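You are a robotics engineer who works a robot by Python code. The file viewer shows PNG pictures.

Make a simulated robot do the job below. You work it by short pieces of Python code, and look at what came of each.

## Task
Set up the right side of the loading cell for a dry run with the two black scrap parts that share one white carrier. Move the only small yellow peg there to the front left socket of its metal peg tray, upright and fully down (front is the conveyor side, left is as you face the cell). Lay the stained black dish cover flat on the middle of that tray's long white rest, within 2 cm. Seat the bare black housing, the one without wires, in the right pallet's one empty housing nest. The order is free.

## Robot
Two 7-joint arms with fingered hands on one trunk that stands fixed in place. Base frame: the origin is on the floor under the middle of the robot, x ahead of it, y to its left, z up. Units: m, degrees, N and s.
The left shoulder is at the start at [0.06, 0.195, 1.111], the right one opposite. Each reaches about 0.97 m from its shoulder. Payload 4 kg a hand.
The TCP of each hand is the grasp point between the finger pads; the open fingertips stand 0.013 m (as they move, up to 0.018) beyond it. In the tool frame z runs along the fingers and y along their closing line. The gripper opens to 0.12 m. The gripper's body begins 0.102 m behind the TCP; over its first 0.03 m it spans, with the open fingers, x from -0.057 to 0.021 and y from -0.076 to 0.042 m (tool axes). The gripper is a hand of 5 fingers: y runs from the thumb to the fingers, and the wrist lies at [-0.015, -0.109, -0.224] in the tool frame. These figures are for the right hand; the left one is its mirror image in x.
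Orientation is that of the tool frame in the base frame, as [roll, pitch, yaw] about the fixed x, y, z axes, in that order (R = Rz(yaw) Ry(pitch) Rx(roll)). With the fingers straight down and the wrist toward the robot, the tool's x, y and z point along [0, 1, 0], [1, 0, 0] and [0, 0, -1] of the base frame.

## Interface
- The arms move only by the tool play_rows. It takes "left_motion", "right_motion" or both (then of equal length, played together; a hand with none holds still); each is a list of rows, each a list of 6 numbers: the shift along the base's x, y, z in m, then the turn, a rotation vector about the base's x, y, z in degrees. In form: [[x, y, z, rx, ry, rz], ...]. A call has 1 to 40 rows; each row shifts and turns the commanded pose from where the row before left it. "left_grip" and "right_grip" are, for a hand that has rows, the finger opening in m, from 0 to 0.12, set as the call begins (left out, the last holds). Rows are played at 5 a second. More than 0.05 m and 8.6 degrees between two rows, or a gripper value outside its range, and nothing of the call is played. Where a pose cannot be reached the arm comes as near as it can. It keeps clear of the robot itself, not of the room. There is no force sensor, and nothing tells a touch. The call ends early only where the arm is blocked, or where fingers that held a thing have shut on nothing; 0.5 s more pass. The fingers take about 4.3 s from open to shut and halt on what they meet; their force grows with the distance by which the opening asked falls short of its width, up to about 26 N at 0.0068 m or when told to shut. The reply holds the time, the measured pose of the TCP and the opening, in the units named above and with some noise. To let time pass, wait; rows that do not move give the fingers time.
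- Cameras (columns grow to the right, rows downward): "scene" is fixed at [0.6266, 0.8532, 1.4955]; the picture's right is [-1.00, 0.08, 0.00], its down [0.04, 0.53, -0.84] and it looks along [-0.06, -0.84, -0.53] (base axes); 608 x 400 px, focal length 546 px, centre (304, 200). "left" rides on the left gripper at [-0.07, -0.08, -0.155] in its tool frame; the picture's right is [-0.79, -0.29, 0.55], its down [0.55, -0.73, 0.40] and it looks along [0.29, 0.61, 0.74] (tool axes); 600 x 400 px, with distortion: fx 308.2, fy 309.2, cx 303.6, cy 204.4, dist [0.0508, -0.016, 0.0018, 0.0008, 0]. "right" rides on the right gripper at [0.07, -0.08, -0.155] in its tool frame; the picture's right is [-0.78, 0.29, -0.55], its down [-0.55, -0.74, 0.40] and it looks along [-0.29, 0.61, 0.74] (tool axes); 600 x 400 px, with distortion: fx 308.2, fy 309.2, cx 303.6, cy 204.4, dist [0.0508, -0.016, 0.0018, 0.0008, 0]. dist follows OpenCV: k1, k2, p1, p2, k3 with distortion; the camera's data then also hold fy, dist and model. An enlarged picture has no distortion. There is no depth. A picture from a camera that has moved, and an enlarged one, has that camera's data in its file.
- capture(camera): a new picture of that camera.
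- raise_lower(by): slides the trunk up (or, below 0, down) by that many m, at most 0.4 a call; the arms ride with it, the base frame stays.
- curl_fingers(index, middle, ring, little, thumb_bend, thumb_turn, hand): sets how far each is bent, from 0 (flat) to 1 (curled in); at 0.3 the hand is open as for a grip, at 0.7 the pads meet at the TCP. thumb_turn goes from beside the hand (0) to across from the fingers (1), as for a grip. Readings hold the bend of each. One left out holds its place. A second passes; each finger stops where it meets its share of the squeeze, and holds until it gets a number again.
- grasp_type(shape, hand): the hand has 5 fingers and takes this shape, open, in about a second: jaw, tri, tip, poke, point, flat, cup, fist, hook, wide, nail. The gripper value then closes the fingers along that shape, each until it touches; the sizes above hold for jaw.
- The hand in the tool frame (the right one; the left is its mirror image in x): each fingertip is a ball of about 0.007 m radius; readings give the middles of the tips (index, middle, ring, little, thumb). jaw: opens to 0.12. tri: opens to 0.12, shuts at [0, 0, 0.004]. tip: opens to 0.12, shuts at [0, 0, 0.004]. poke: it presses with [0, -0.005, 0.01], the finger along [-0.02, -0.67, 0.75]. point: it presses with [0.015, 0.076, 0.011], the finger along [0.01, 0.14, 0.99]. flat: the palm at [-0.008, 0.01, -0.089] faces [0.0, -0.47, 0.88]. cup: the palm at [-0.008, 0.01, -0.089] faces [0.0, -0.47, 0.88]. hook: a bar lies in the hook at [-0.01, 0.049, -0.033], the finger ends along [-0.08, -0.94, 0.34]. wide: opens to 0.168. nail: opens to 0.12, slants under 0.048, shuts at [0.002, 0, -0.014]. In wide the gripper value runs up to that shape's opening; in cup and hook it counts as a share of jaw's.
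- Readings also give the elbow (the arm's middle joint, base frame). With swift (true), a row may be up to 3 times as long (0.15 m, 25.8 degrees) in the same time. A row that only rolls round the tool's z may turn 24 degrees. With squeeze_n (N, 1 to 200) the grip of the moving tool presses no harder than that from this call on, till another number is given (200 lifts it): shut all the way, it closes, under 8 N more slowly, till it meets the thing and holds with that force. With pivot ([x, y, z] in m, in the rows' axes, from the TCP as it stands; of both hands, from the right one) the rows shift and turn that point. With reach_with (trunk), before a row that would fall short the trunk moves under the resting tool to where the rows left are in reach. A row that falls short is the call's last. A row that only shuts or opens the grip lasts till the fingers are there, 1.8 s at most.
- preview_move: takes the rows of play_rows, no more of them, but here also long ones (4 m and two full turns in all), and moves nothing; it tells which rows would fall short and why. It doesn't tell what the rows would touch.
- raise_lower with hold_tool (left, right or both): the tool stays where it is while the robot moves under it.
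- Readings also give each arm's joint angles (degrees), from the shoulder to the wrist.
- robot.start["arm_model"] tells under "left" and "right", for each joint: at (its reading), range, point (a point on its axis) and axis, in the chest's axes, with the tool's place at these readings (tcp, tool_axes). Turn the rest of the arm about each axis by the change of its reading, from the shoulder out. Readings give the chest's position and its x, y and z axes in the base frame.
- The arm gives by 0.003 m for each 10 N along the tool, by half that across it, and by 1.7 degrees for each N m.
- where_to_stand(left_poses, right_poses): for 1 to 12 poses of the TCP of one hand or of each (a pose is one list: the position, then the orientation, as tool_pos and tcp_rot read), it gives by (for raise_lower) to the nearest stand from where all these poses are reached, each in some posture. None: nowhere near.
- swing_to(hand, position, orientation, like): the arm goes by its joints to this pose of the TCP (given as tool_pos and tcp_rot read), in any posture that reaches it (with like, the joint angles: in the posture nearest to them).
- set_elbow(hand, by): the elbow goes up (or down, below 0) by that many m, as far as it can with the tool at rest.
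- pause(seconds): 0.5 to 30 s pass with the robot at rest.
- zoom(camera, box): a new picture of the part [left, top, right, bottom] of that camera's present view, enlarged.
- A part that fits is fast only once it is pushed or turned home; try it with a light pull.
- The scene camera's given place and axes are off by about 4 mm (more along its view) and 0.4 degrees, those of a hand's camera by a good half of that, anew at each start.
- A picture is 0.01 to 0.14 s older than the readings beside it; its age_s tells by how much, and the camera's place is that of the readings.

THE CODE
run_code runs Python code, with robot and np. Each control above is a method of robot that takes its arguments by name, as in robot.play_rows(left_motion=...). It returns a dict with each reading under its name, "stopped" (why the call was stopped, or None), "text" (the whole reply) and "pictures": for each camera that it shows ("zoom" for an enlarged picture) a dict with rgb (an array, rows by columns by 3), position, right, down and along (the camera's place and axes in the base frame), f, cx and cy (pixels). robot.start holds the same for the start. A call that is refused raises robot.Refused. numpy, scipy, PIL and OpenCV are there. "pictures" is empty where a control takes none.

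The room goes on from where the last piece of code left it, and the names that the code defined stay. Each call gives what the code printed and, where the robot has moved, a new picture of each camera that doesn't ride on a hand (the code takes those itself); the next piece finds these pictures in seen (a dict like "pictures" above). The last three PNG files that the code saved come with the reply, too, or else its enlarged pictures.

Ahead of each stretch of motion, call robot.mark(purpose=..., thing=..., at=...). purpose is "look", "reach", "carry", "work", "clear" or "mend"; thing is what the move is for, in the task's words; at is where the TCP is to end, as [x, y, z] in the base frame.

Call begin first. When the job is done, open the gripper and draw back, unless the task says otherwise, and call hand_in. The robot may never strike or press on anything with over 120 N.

Request:
begin()

```text
The code runs in /workdir/runs/start0.
time_s: 0.0
left_tool_pos: [0.4644, 0.3313, 1.1771]
left_tcp_rot: [-179.9, 0.1, 90.1]
left_gripper_width: 0.1199
left_shape: jaw
left_bend: [0.3, 0.3, 0.3, 0.3, 0.3, 0.97]
left_fingertips: [[-0.0059, 0.0673, 0.0049], [0.0105, 0.0676, 0.0054], [0.0285, 0.068, 0.0008], [0.0431, 0.0691, -0.0187], [-0.0005, -0.0667, 0.0027]]
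left_joint angles: [7.5, -16.9, 8.3, 121.0, -22.7, 39.8, 7.3]
left_elbow: [-0.0034, 0.3007, 1.4448]
right_tool_pos: [0.6099, -0.1098, 1.1746]
right_tcp_rot: [-179.9, -0.1, 90.1]
right_gripper_width: 0.1196
right_shape: jaw
right_bend: [0.3, 0.3, 0.3, 0.3, 0.3, 0.97]
right_fingertips: [[0.0061, 0.0675, 0.0046], [-0.0112, 0.0672, 0.0046], [-0.0283, 0.0674, 0.0002], [-0.0435, 0.0699, -0.0181], [-0.0005, -0.0664, 0.0026]]
right_joint angles: [-26.5, 12.6, -0.8, 104.9, -47.0, 43.7, 48.6]
right_elbow: [0.1597, -0.2611, 1.4447]
trunk travel left (down, up): [-0.533, 0.057]
chest position: [0.0022, 0.001, 1.1112]
chest axes: [[1.0, -0.0002, -0.0012], [0.0002, 1.0, -0.0004], [0.0012, 0.0004, 1.0]]
at 0 s; pictures: scene
```

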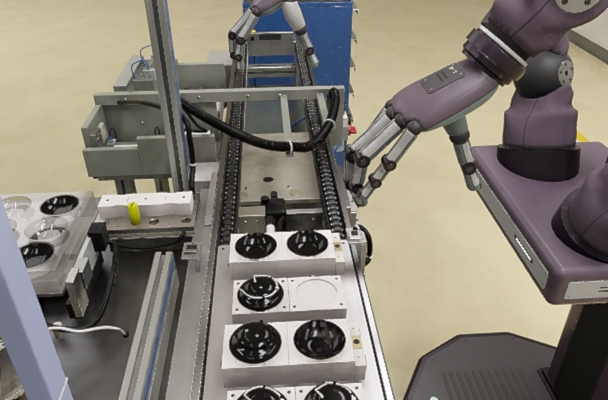

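```python
from PIL import Image
import cv2, json
print(robot.start.keys())
print(robot.start['text'] if 'text' in robot.start else '')
print(robot.start['arm_model'])
def sv(p,name,s=1):
    im=Image.fromarray(np.asarray(p['rgb']).astype(np.uint8))
    if s!=1: im=im.resize((int(im.width*s),int(im.height*s)),Image.LANCZOS)
    im.save(name)
P={}
for c in ['scene','left','right']:
    r=robot.capture(camera=c); P[c]=r['pictures'][c]; sv(P[c],c+'.png',2)
    print({k:v for k,v in P[c].items() if k!='rgb'})
```

```text
dict_keys(['stopped', 'text', 'time_s', 'left_tool_pos', 'left_tcp_rot', 'left_gripper_width', 'left_shape', 'left_bend', 'left_fingertips', 'left_joint angles', 'left_elbow', 'right_tool_pos', 'right_tcp_rot', 'right_gripper_width', 'right_shape', 'right_bend', 'right_fingertips', 'right_joint angles', 'right_elbow', 'trunk travel left (down, up)', 'chest position', 'chest axes', 'pictures', 'arm_model'])
time_s: 0.0
left_tool_pos: [0.4644, 0.3313, 1.1771]
left_tcp_rot: [-179.9, 0.1, 90.1]
left_gripper_width: 0.1199
left_shape: jaw
left_bend: [0.3, 0.3, 0.3, 0.3, 0.3, 0.97]
left_fingertips: [[-0.0059, 0.0673, 0.0049], [0.0105, 0.0676, 0.0054], [0.0285, 0.068, 0.0008], [0.0431, 0.0691, -0.0187], [-0.0005, -0.0667, 0.0027]]
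left_joint angles: [7.5, -16.9, 8.3, 121.0, -22.7, 39.8, 7.3]
left_elbow: [-0.0034, 0.3007, 1.4448]
right_tool_pos: [0.6099, -0.1098, 1.1746]
right_tcp_rot: [-179.9, -0.1, 90.1]
right_gripper_width: 0.1196
right_shape: jaw
right_bend: [0.3, 0.3, 0.3, 0.3, 0.3, 0.97]
right_fingertips: [[0.0061, 0.0675, 0.0046], [-0.0112, 0.0672, 0.0046], [-0.0283, 0.0674, 0.0002], [-0.0435, 0.0699, -0.0181], [-0.0005, -0.0664, 0.0026]]
right_joint angles: [-26.5, 12.6, -0.8, 104.9, -47.0, 43.7, 48.6]
right_elbow: [0.1597, -0.2611, 1.4447]
trunk travel left (down, up): [-0.533, 0.057]
chest position: [0.0022, 0.001, 1.1112]
chest axes: [[1.0, -0.0002, -0.0012], [0.0002, 1.0, -0.0004], [0.0012, 0.0004, 1.0]]
{'left': {'at': [7.54, -16.91, 8.35, 120.97, -22.66, 39.78, 7.31], 'range': [[-129.0, 129.0], [-84.0, 118.0], [-147.0, 147.0], [2.0, 147.0], [-164.0, 164.0], [-115.0, 115.0], [-172.0, 172.0]], 'point': [[0.0589, 0.1372, -0.1557], [0.0587, 0.1942, 0.0004], [0.0281, 0.225, 0.0968], [-0.0072, 0.3, 0.3321], [0.1118, 0.3017, 0.3408], [0.3516, 0.3465, 0.2904], [0.3938, 0.3465, 0.2345]], 'axis': [[-0.0011, 0.3425, 0.9395], [-0.1308, 0.9314, -0.3397], [0.2894, -0.2918, -0.9117], [0.0082, 0.9531, -0.3025], [-0.9696, 0.0815, 0.2306], [0.1017, 0.9918, 0.0772], [-0.6028, -0.0002, 0.7979]], 'slides': [False, False, False, False, False, False, False], 'tcp': [0.4605, 0.3316, 0.0668], 'tool_axes': [[0.0001, 1.0, 0.0004], [1.0, -0.0001, 0.0012], [0.0012, 0.0004, -1.0]]}, 'right': {'at': [-26.51, 12.59, -0.82, 104.91, -47.01, 43.73, 48.64], 'range': [[-129.0, 129.0], [-84.0, 118.0], [-147.0, 147.0], [2.0, 147.0], [-164.0, 164.0], [-115.0, 115.0], [-172.0, 172.0]], 'point': [[0.0589, -0.1381, -0.1558], [0.0587, -0.1951, 0.0003], [0.0792, -0.2209, 0.1007], [0.1602, -0.2632, 0.3328], [0.2663, -0.2087, 0.3328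], [0.4976, -0.1269, 0.2897], [0.5398, -0.1268, 0.2338]], 'axis': [[0.0011, 0.3433, -0.9392], [-0.4468, 0.8405, 0.3067], [0.194, -0.2436, 0.9503], [-0.4342, 0.8473, 0.3059], [0.8001, 0.5188, -0.3012], [-0.5988, 0.6611, -0.4522], [0.6027, 0.0002, -0.798]], 'slides': [False, False, False, False, False, False, False], 'tcp': [0.6065, -0.1118, 0.0661], 'tool_axes': [[0.0002, 1.0, 0.0004], [1.0, -0.0002, 0.0011], [0.0011, 0.0004, -1.0]]}}
{'position': array([0.6266, 0.8532, 1.4955]), 'right': array([-0.9971,  0.0767,  0.    ]), 'down': array([ 0.041 ,  0.5333, -0.8449]), 'along': array([-0.0648, -0.8424, -0.5349]), 'f': 545.6, 'cx': 304.0, 'cy': 200.0, 'age_s': 0.076}
{'position': array([0.3844, 0.2626, 1.3329]), 'right': array([-0.292 , -0.7851, -0.5463]), 'down': array([-0.7351,  0.5497, -0.397 ]), 'along': array([ 0.6118,  0.2857, -0.7376]), 'f': 308.2, 'cx': 303.6, 'cy': 204.4, 'fy': 309.2, 'dist': array([ 0.0508, -0.016 ,  0.0018,  0.0008,  0.    ]), 'model': 'radial', 'age_s': 0.037}
{'position': array([ 0.5314, -0.0395,  1.3297]), 'right': array([ 0.29  , -0.7845,  0.5482]), 'down': array([-0.7353, -0.5494, -0.3971]), 'along': array([ 0.6126, -0.2878, -0.7361]), 'f': 308.2, 'cx': 303.6, 'cy': 204.4, 'fy': 309.2, 'dist': array([ 0.0508, -0.016 ,  0.0018,  0.0008,  0.    ]), 'model': 'radial', 'age_s': 0.043}
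at 0 s; pictures: scene.png, left.png, right.png
```

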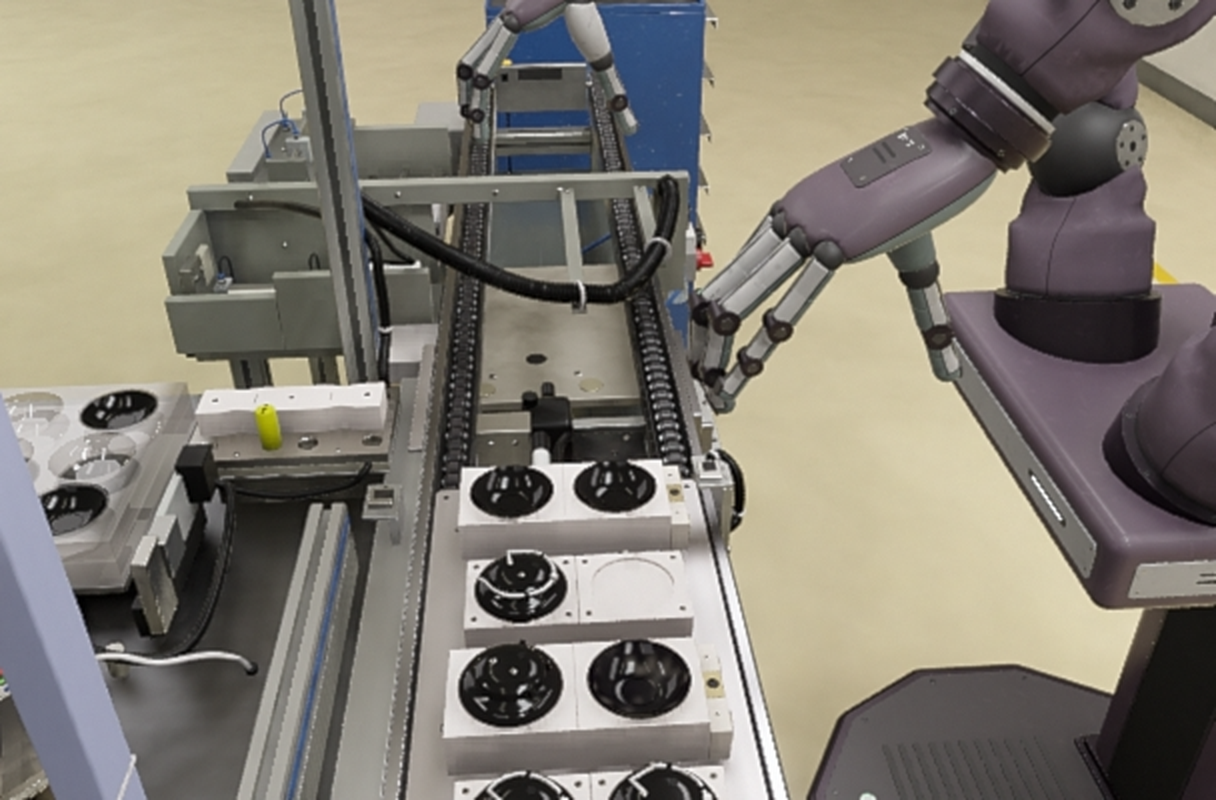

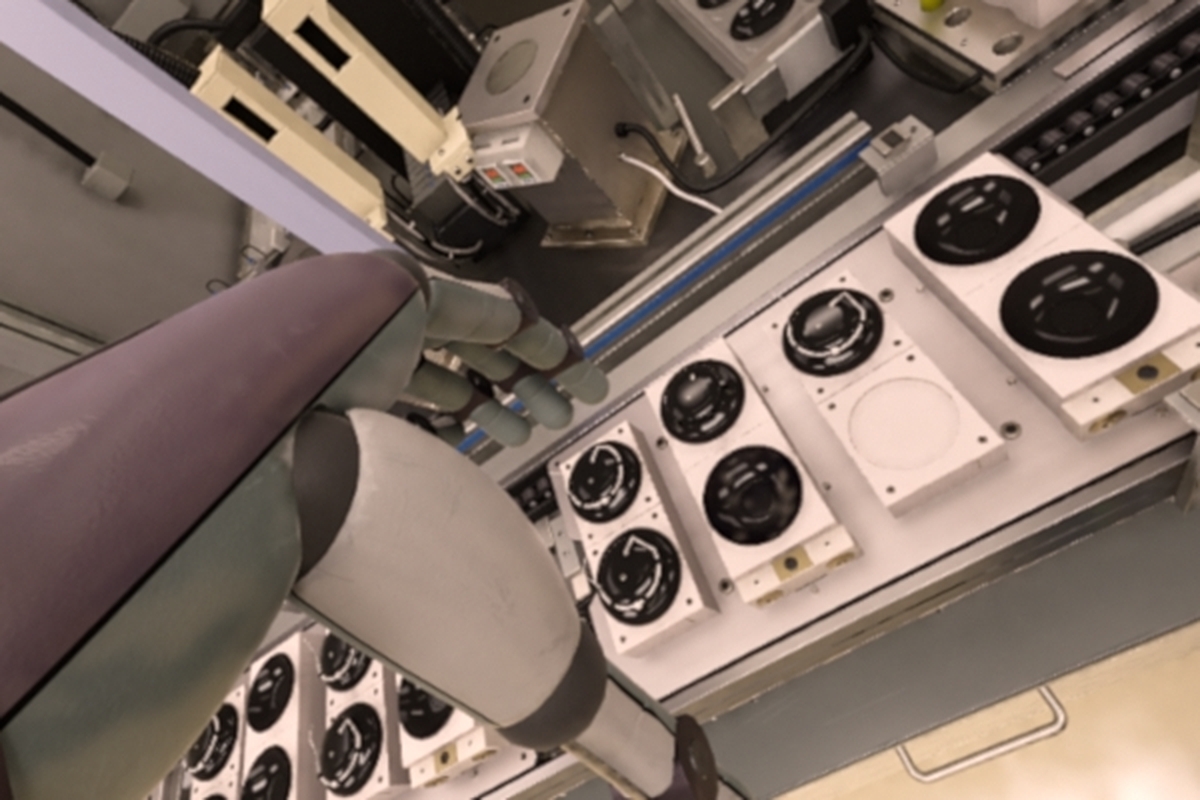

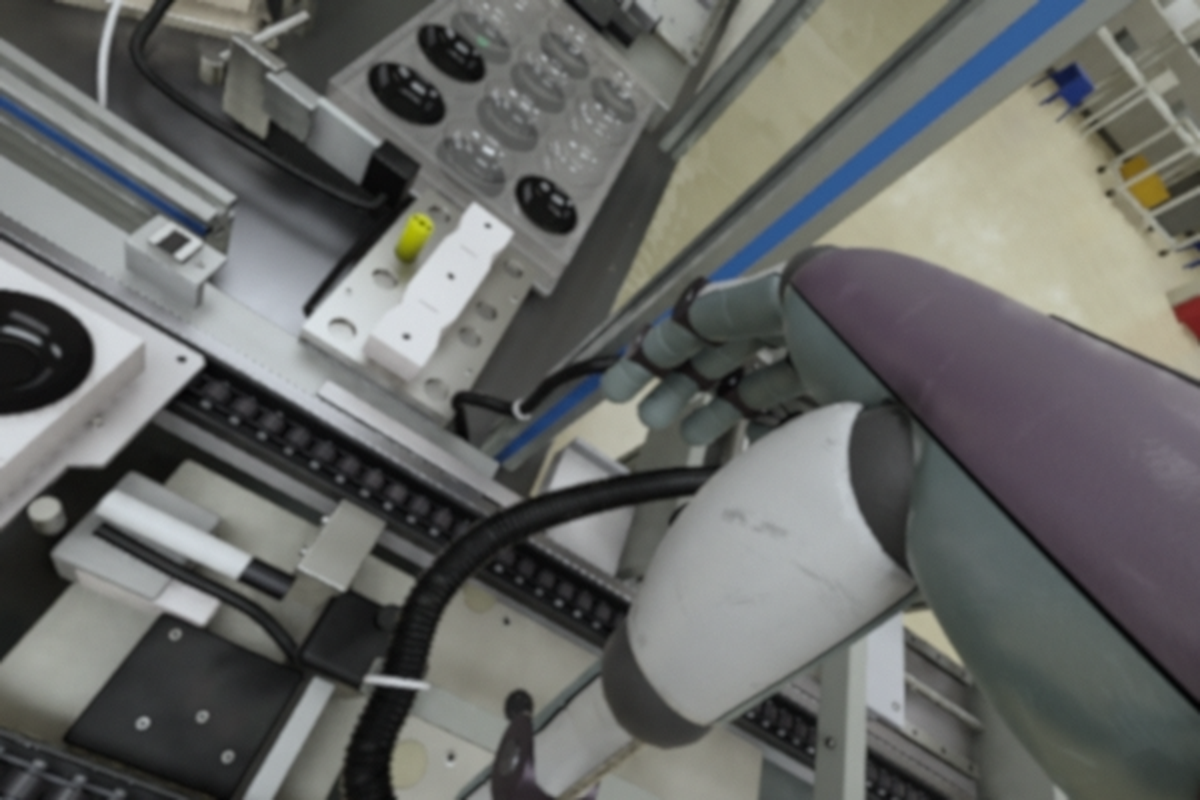

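```python
Z={}
def zm(cam,box,name,s=1):
    r=robot.zoom(camera=cam,box=box); p=r['pictures']['zoom']; Z[name]=p; sv(p,name+'.png',s)
    print(name,p['rgb'].shape,{k:v for k,v in p.items() if k!='rgb'})
    return p
zm('scene',[215,305,365,395],'s_carrier',2)
zm('scene',[90,175,210,255],'s_tray',2)
zm('scene',[220,220,370,320],'s_nest',2)
```

```text
s_carrier (400, 608, 3) {'position': array([0.6266, 0.8532, 1.4955]), 'right': array([-0.9971,  0.0767,  0.    ]), 'down': array([ 0.041 ,  0.5333, -0.8449]), 'along': array([-0.0648, -0.8424, -0.5349]), 'f': 2211.5, 'cx': 360.7, 'cy': -408.0, 'age_s': 0.076}
s_tray (400, 608, 3) {'position': array([0.6266, 0.8532, 1.4955]), 'right': array([-0.9971,  0.0767,  0.    ]), 'down': array([ 0.041 ,  0.5333, -0.8449]), 'along': array([-0.0648, -0.8424, -0.5349]), 'f': 2728.1, 'cx': 1074.0, 'cy': 125.0, 'age_s': 0.076}
s_nest (400, 608, 3) {'position': array([0.6266, 0.8532, 1.4955]), 'right': array([-0.9971,  0.0767,  0.    ]), 'down': array([ 0.041 ,  0.5333, -0.8449]), 'along': array([-0.0648, -0.8424, -0.5349]), 'f': 2182.4, 'cx': 340.0, 'cy': -80.0, 'age_s': 0.076}
at 0 s; pictures: s_carrier.png, s_tray.png, s_nest.png
```

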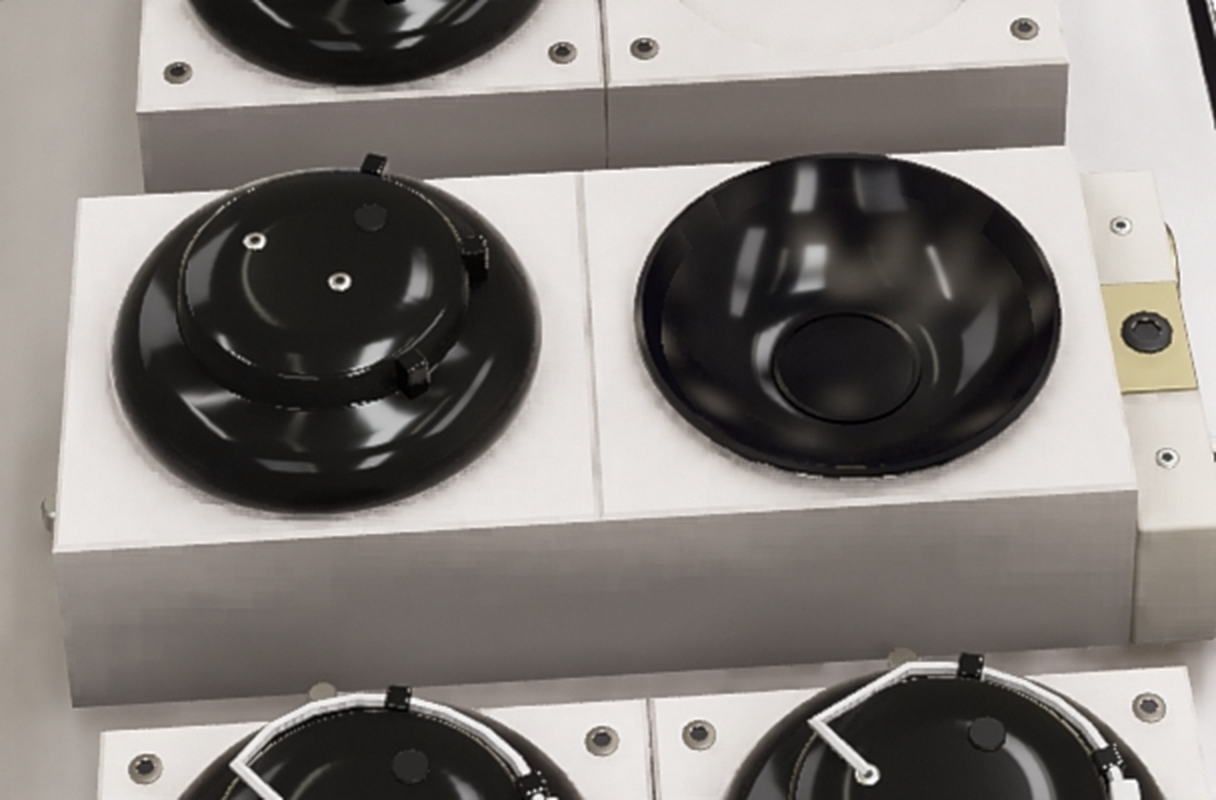

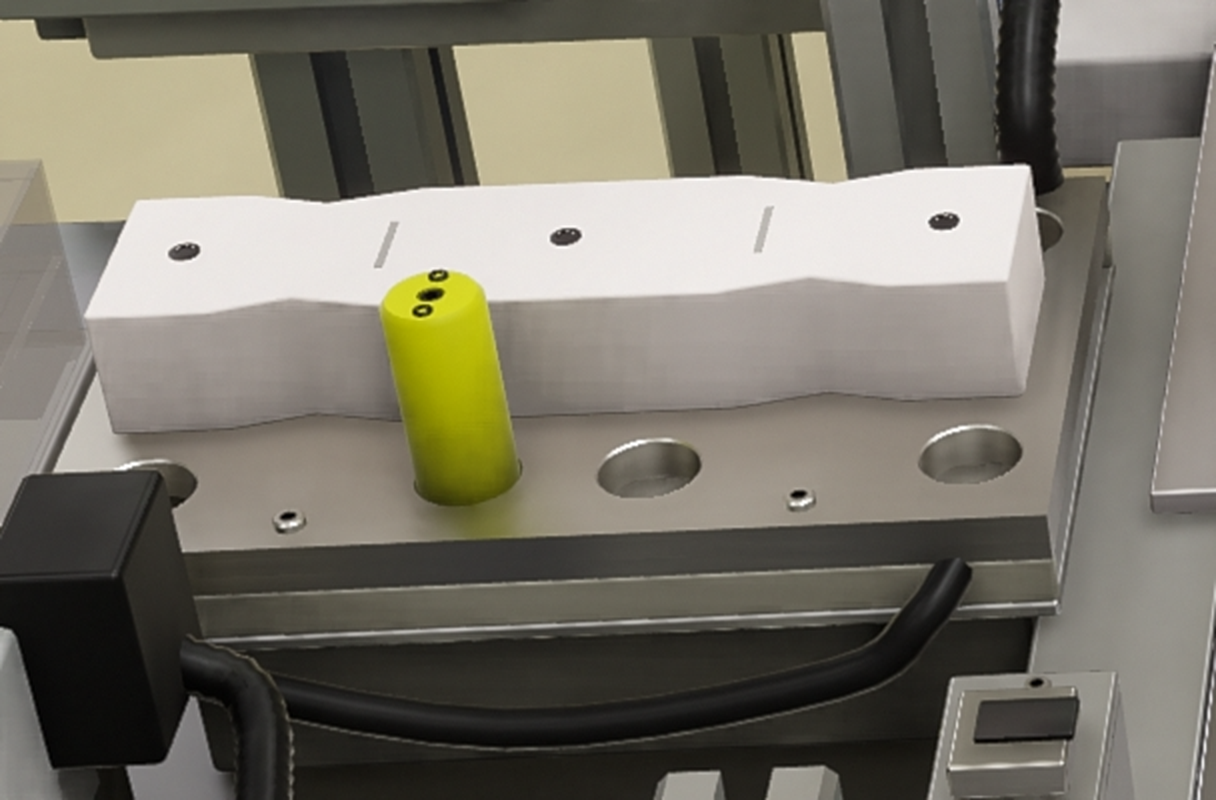

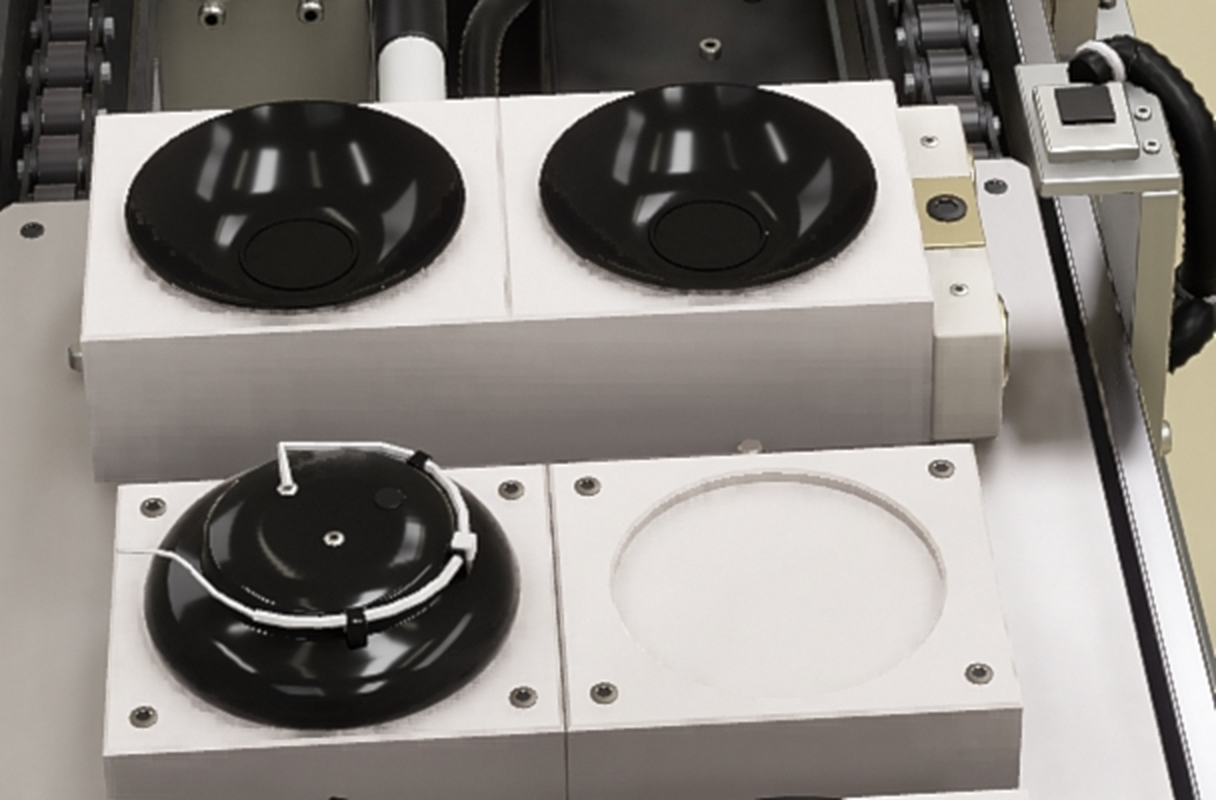

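```python
zm('left',[290,160,470,310],'l_carrier',2)
zm('left',[370,125,530,265],'l_nest',2)
zm('right',[135,85,285,215],'r_tray',2)
```

```text
l_carrier (396, 600, 3) {'position': array([0.3844, 0.2626, 1.3329]), 'right': array([-0.292 , -0.7851, -0.5463]), 'down': array([-0.7351,  0.5497, -0.397 ]), 'along': array([ 0.6118,  0.2857, -0.7376]), 'f': 820.0, 'cx': 99.9, 'cy': 117.7, 'age_s': 0.037}
l_nest (396, 600, 3) {'position': array([0.3844, 0.2626, 1.3329]), 'right': array([-0.292 , -0.7851, -0.5463]), 'down': array([-0.7351,  0.5497, -0.397 ]), 'along': array([ 0.6118,  0.2857, -0.7376]), 'f': 878.1, 'cx': -109.3, 'cy': 224.5, 'age_s': 0.037}
r_tray (396, 600, 3) {'position': array([ 0.5314, -0.0395,  1.3297]), 'right': array([ 0.29  , -0.7845,  0.5482]), 'down': array([-0.7353, -0.5494, -0.3971]), 'along': array([ 0.6126, -0.2878, -0.7361]), 'f': 945.3, 'cx': 583.6, 'cy': 363.2, 'age_s': 0.043}
at 0 s; pictures: l_carrier.png, l_nest.png, r_tray.png
```

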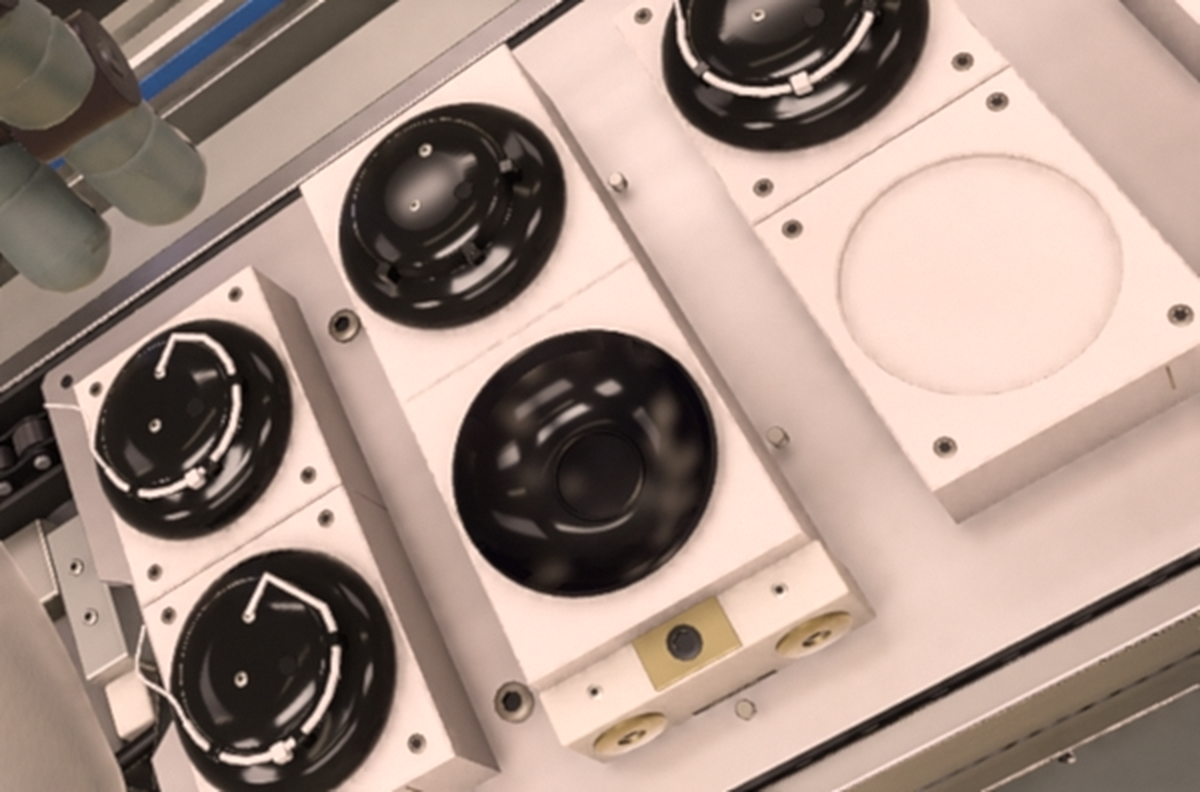

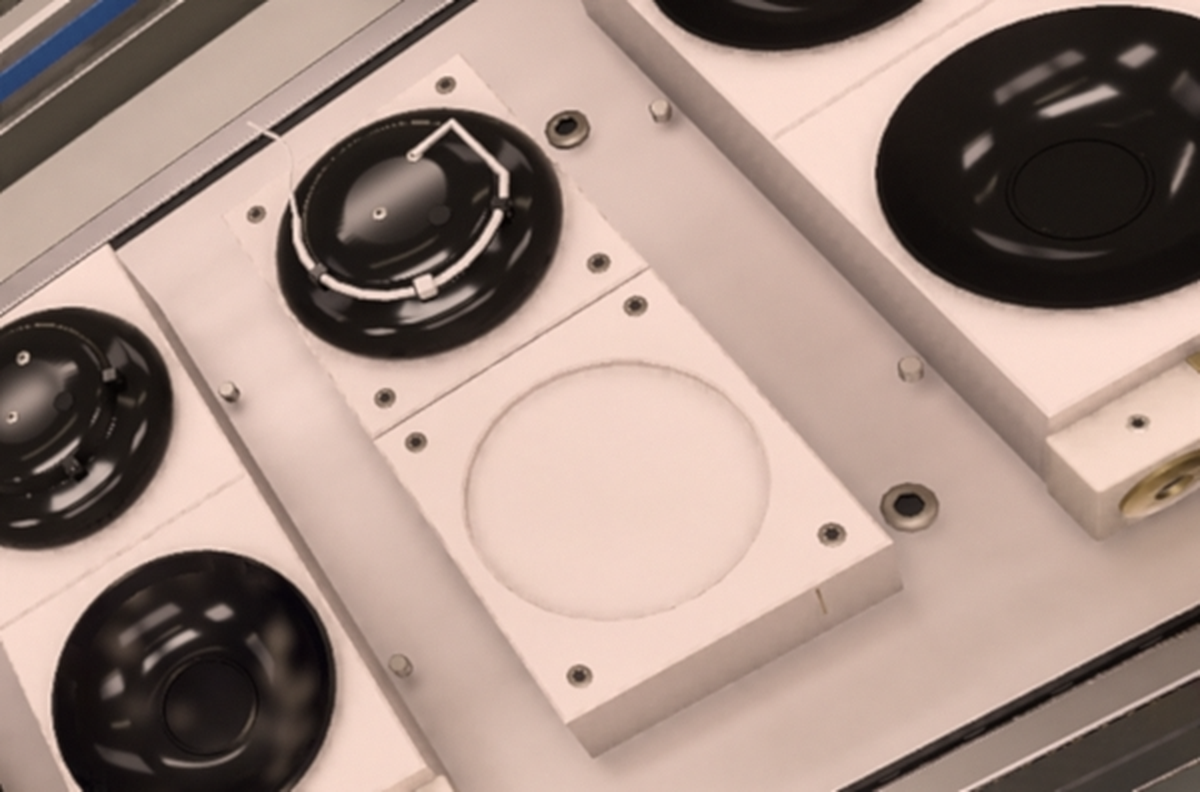

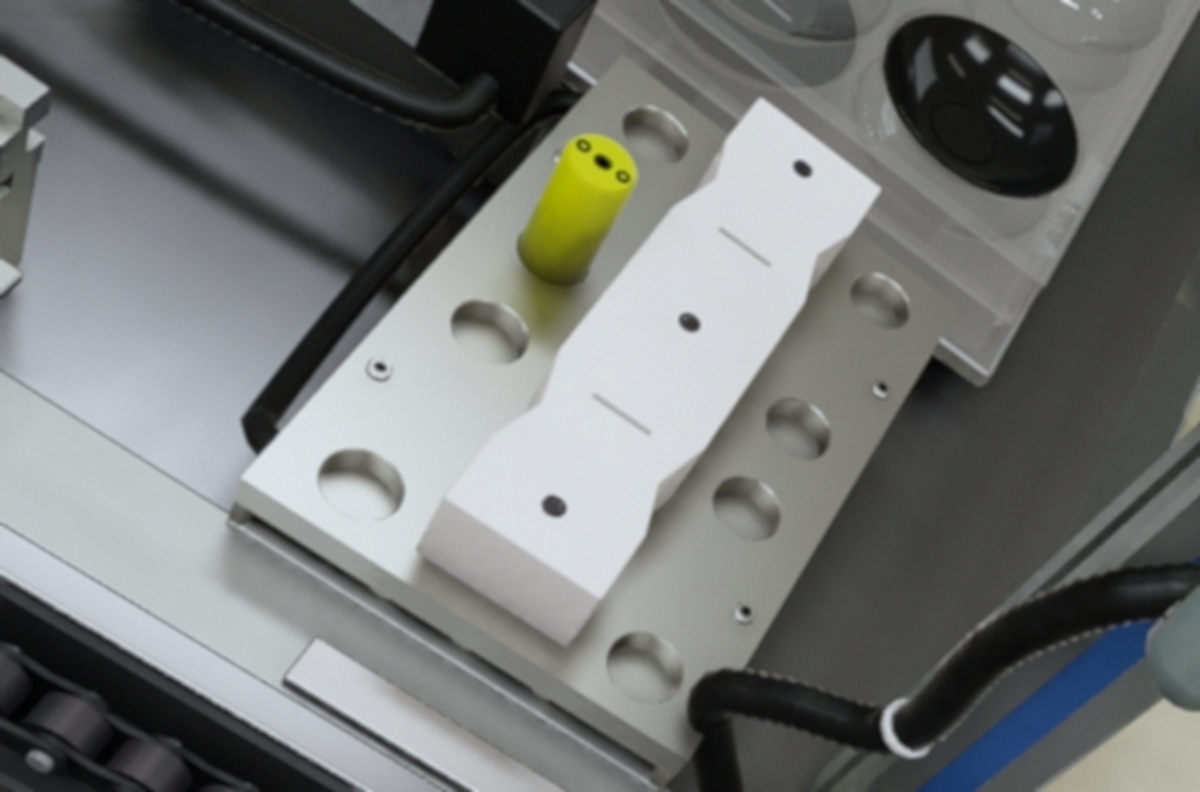

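```python
np.set_printoptions(precision=4,suppress=True,linewidth=150)
def ray(p,u,v,s=2):
    # u,v in the s-times picture
    u=u/s; v=v/s
    if 'dist' in p:
        K=np.array([[p['f'],0,p['cx']],[0,p['fy'],p['cy']],[0,0,1]])
        x,y=cv2.undistortPoints(np.array([[[u,v]]],float),K,np.array(p['dist']))[0,0]
    else:
        x=(u-p['cx'])/p['f']; y=(v-p['cy'])/p['f']
    d=np.array(p['along'])+x*np.array(p['right'])+y*np.array(p['down'])
    return np.array(p['position']),d/np.linalg.norm(d)
def tri(*rays):
    A=np.zeros((3,3));b=np.zeros(3)
    for o,d in rays:
        M=np.eye(3)-np.outer(d,d);A+=M;b+=M@o
    X=np.linalg.solve(A,b)
    return X,[round(float(np.linalg.norm(np.cross(X-o,d))),4) for o,d in rays]
def onz(r,z):
    o,d=r; return o+d*(z-o[2])/d[2]
def proj(p,X,s=2):
    X=np.atleast_2d(X)-np.array(p['position'])
    c=np.stack([X@p['right'],X@p['down'],X@p['along']],1)
    if 'dist' in p:
        K=np.array([[p['f'],0,p['cx']],[0,p['fy'],p['cy']],[0,0,1]])
        uv=cv2.projectPoints(c,np.zeros(3),np.zeros(3),K,np.array(p['dist']))[0][:,0]
    else:
        uv=c[:,:2]/c[:,2:]*p['f']+[p['cx'],p['cy']]
    return uv*s
M1={'pegtop':((431,294),(602,162)),'restmid':((565,236),(689,322)),'restback':((184,251),(802,168)),'restfront':((944,221),(554,506)),
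'sockFL':((970,454),(361,484)),'sock2':((649,467),(490,331)),'screwF':((799,494),(380,367)),
'rest_FL':((1008,281),(446,497)),'rest_FR':((1030,165),(600,598)),'rest_BL':((86,317),(761,97)),'rest_BR':((136,201),(881,189)),'trayFL':((1047,516),(242,480))}
for k,(a,b) in M1.items(): print(k,*tri(ray(Z['s_tray'],*a),ray(Z['r_tray'],*b)))
M2={'hcenter':((339,282),(415,205)),'h2':((254,241),(425,150)),'brass':((1146,329),(684,642)),'sc1':((1120,225),(779,590)),'sc2':((1167,457),(594,691)),
'car_BR':((79,199),(505,44)),'car_BL':((53,551),(300,187)),'car_FL':((1136,489),(529,685)),'dishbot':((846,367),(600,476)),'n1':((644,47),(792,229)),'n2':((1023,28),(945,446)),'n3':((562,52),(763,187)),'n4':((177,72),(643,15))}
for k,(a,b) in M2.items(): print(k,*tri(ray(Z['s_carrier'],*a),ray(Z['l_carrier'],*b)))
M3={'n_BL':((603,692),(415,441)),'n_FL':((979,673),(579,676)),'n_FR':((941,468),(832,534)),'n_BR':((587,485),(635,305)),'wh':((333,538),(379,213)),'m1':((523,697),(385,397)),'m2':((511,489),(598,262)),'m3':((152,507),(445,84)),'m4':((143,716),(256,214))}
for k,(a,b) in M3.items(): print(k,*tri(ray(Z['s_nest'],*a),ray(Z['l_nest'],*b)))
```

```text
pegtop [0.8717 0.0119 0.9691] [0.0027, 0.0027]
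restmid [ 0.8563 -0.0257  0.9571] [0.0029, 0.0029]
restback [ 0.9253 -0.0256  0.9572] [0.0027, 0.0027]
restfront [ 0.7871 -0.0257  0.957 ] [0.0032, 0.0032]
sockFL [0.7816 0.0119 0.9295] [0.0032, 0.0032]
sock2 [0.8394 0.0118 0.9298] [0.0031, 0.0031]
screwF [0.8106 0.0251 0.9314] [0.0032, 0.0032]
rest_FL [ 0.7739 -0.0064  0.9555] [0.0035, 0.0035]
rest_FR [ 0.7732 -0.0453  0.9567] [0.0033, 0.0033]
rest_BL [ 0.9388 -0.0061  0.9561] [0.0029, 0.0029]
rest_BR [ 0.9388 -0.0457  0.9563] [0.0026, 0.0026]
trayFL [0.7661 0.0315 0.9285] [0.0034, 0.0034]
hcenter [0.6506 0.3421 0.9663] [0.002, 0.002]
h2 [0.6643 0.3323 0.9666] [0.002, 0.002]
brass [0.5178 0.3383 0.9401] [0.002, 0.002]
sc1 [0.5182 0.3128 0.9384] [0.002, 0.002]
sc2 [0.5184 0.364  0.9382] [0.0021, 0.0021]
car_BR [0.6956 0.3002 0.9463] [0.0021, 0.0021]
car_BL [0.6961 0.376  0.9461] [0.0018, 0.0018]
car_FL [0.5254 0.3763 0.945 ] [0.0017, 0.0017]
dishbot [0.5678 0.3381 0.9352] [0.0019, 0.0019]
n1 [0.5969 0.2636 0.9395] [0.0021, 0.0021]
n2 [0.5284 0.2634 0.9389] [0.0023, 0.0023]
n3 [0.6118 0.2635 0.9395] [0.0022, 0.0022]
n4 [0.6805 0.2634 0.9397] [0.0022, 0.0022]
n_BL [0.5971 0.2636 0.9395] [0.0022, 0.0022]
n_FL [0.5282 0.2636 0.939 ] [0.0022, 0.0022]
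n_FR [0.528  0.2066 0.9395] [0.0023, 0.0023]
n_BR [0.5967 0.2067 0.9401] [0.0023, 0.0023]
wh [0.6449 0.2398 0.9589] [0.002, 0.002]
m1 [0.6118 0.2634 0.9393] [0.0023, 0.0023]
m2 [0.6114 0.2067 0.9401] [0.0023, 0.0023]
m3 [0.6801 0.2067 0.9402] [0.0022, 0.0022]
m4 [0.6803 0.2635 0.9397] [0.0021, 0.0021]
at 0 s; pictures: none, as the robot has not moved
```

```python
from scipy.spatial.transform import Rotation as Rot
S0=robot.start
def Rm(rpy): return Rot.from_euler('xyz',rpy,degrees=True).as_matrix()
def tipsW(S,h): return np.array(S[h+'_tool_pos'])+np.array(S[h+'_fingertips'])@Rm(S[h+'_tcp_rot']).T
def draw(p,name,pts=(),circ=(),lines=(),s=2):
    im=cv2.resize(np.asarray(p['rgb']).astype(np.uint8),None,fx=s,fy=s,interpolation=cv2.INTER_CUBIC).copy()
    for X in pts:
        u,v=proj(p,X,s)[0]; cv2.circle(im,(int(round(u)),int(round(v))),2,(255,0,0),-1)
    for X,r in circ:
        u,v=proj(p,X,s)[0]; rr=r*p['f']*s/((X-p['position'])@p['along']); cv2.circle(im,(int(round(u)),int(round(v))),int(rr),(0,255,0),1)
    for L in lines:
        uv=proj(p,np.array(L),s); cv2.polylines(im,[np.round((uv-0.5)*16).astype(np.int32)],False,(255,0,0),1,cv2.LINE_AA,4)
    Image.fromarray(im).save(name)
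p=zm('scene',[335,110,495,215],'s_lhand'); draw(p,'s_lhand.png',circ=[(X,0.007) for X in tipsW(S0,'left')])
p=zm('scene',[222,5,324,72],'s_rhand'); draw(p,'s_rhand.png',circ=[(X,0.007) for X in tipsW(S0,'right')])
p=zm('right',[230,110,430,250],'r_tips'); draw(p,'r_tips.png',circ=[(X,0.007) for X in tipsW(S0,'right')])
```

```text
s_lhand (400, 608, 3) {'position': array([0.6266, 0.8532, 1.4955]), 'right': array([-0.9971,  0.0767,  0.    ]), 'down': array([ 0.041 ,  0.5333, -0.8449]), 'along': array([-0.0648, -0.8424, -0.5349]), 'f': 2073.3, 'cx': -117.8, 'cy': 342.5, 'age_s': 0.076}
s_rhand (400, 608, 3) {'position': array([0.6266, 0.8532, 1.4955]), 'right': array([-0.9971,  0.0767,  0.    ]), 'down': array([ 0.041 ,  0.5333, -0.8449]), 'along': array([-0.0648, -0.8424, -0.5349]), 'f': 3252.3, 'cx': 488.8, 'cy': 1162.7, 'age_s': 0.076}
r_tips (396, 600, 3) {'position': array([ 0.5314, -0.0395,  1.3297]), 'right': array([ 0.29  , -0.7845,  0.5482]), 'down': array([-0.7353, -0.5494, -0.3971]), 'along': array([ 0.6126, -0.2878, -0.7361]), 'f': 877.1, 'cx': 226.1, 'cy': 266.6, 'age_s': 0.043}
at 0 s; pictures: s_lhand.png, s_rhand.png, r_tips.png
```

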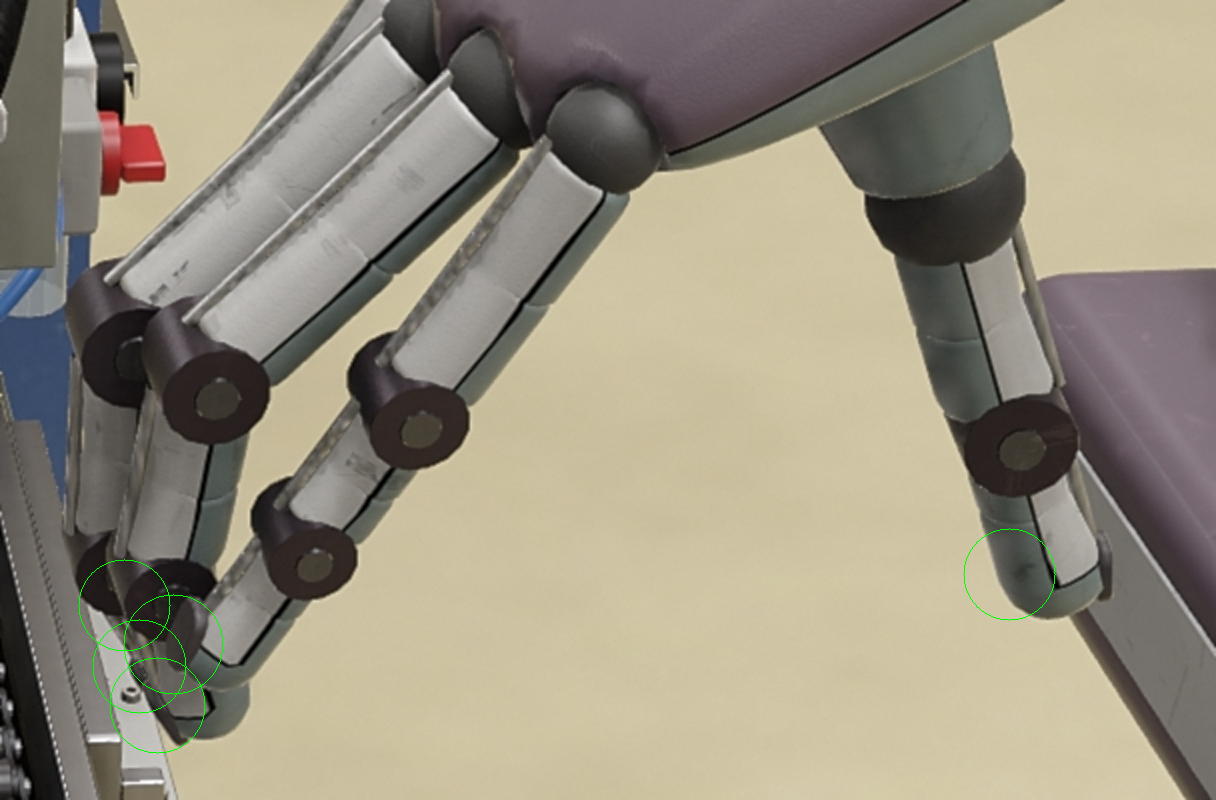

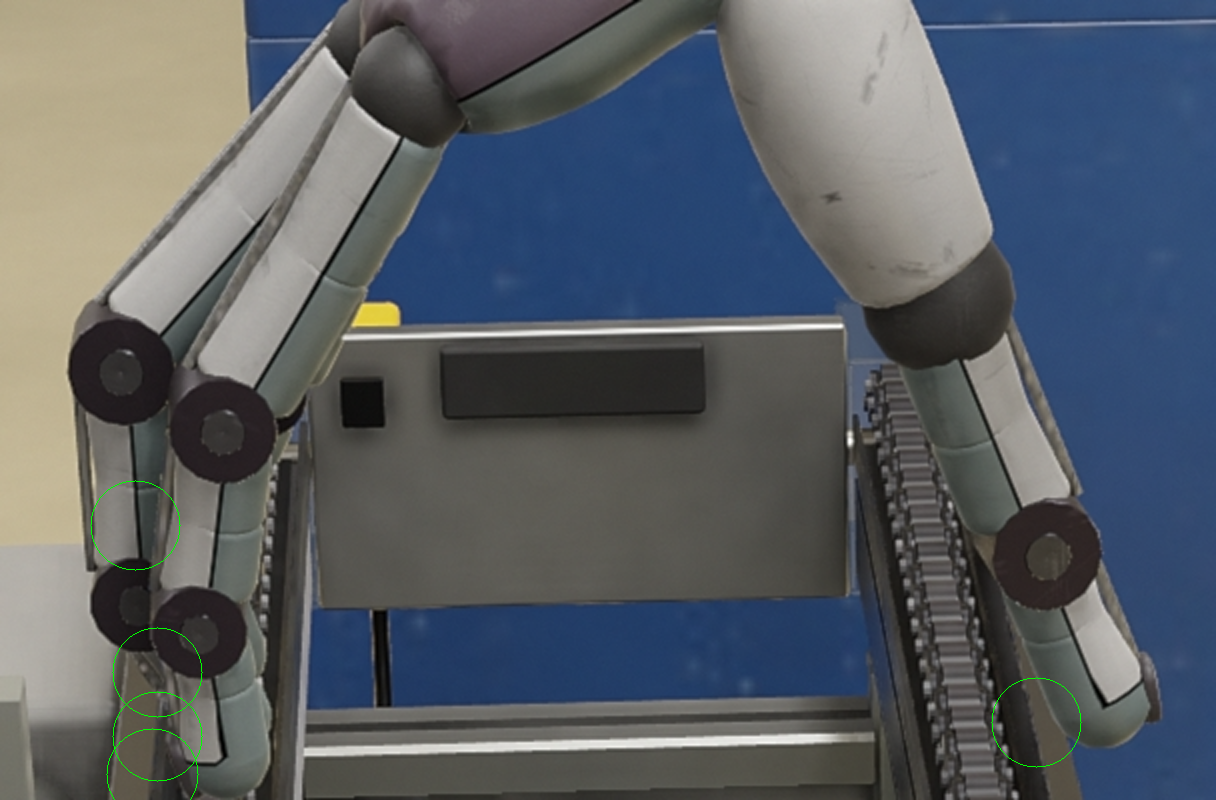

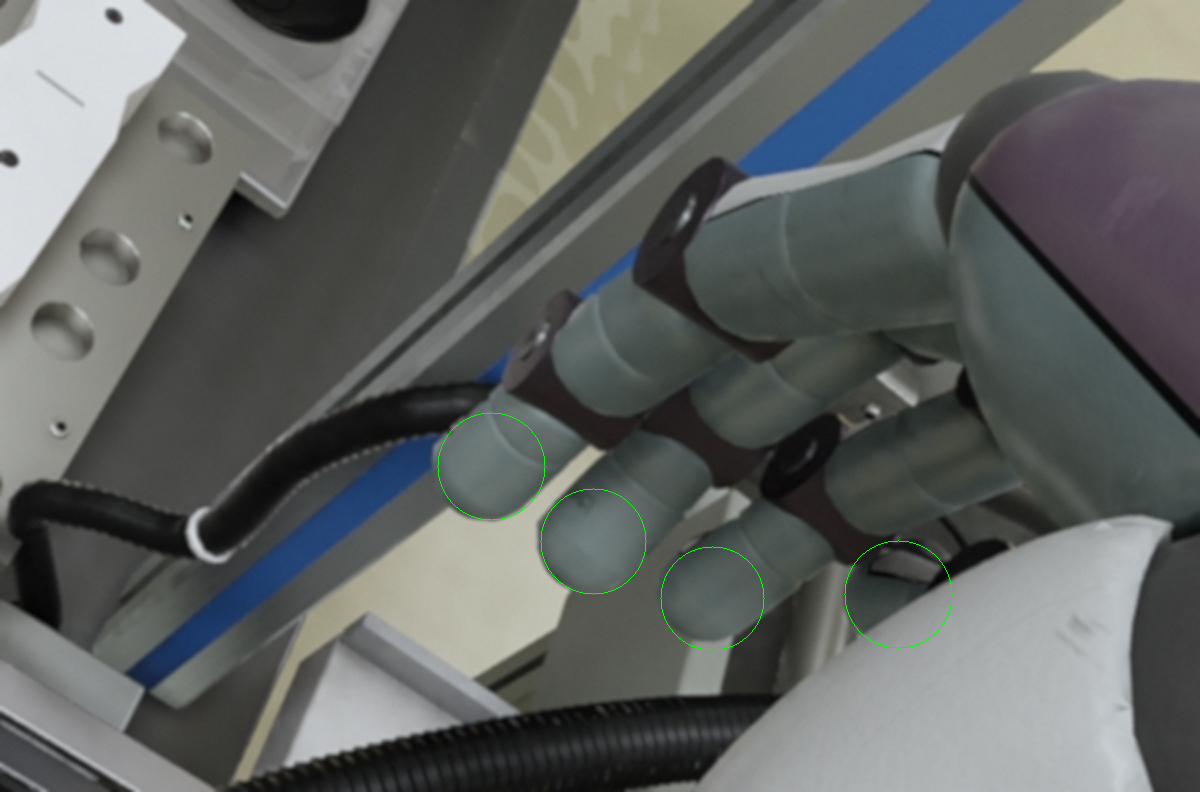

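```python
p=zm('left',[210,140,350,240],'l_tips'); draw(p,'l_tips.png',circ=[(X,0.007) for X in tipsW(S0,'left')])
p=zm('left',[410,0,590,120],'l_tray',2)
p=zm('right',[0,95,180,245],'r_pallet',2)
```

```text
l_tips (396, 600, 3) {'position': array([0.3844, 0.2626, 1.3329]), 'right': array([-0.292 , -0.7851, -0.5463]), 'down': array([-0.7351,  0.5497, -0.397 ]), 'along': array([ 0.6118,  0.2857, -0.7376]), 'f': 1224.6, 'cx': 393.2, 'cy': 254.7, 'age_s': 0.037}
l_tray (396, 600, 3) {'position': array([0.3844, 0.2626, 1.3329]), 'right': array([-0.292 , -0.7851, -0.5463]), 'down': array([-0.7351,  0.5497, -0.397 ]), 'along': array([ 0.6118,  0.2857, -0.7376]), 'f': 1034.1, 'cx': -339.5, 'cy': 670.5, 'age_s': 0.037}
r_pallet (396, 600, 3) {'position': array([ 0.5314, -0.0395,  1.3297]), 'right': array([ 0.29  , -0.7845,  0.5482]), 'down': array([-0.7353, -0.5494, -0.3971]), 'along': array([ 0.6126, -0.2878, -0.7361]), 'f': 824.0, 'cx': 819.3, 'cy': 288.6, 'age_s': 0.043}
at 0 s; pictures: l_tips.png, l_tray.png, r_pallet.png
```

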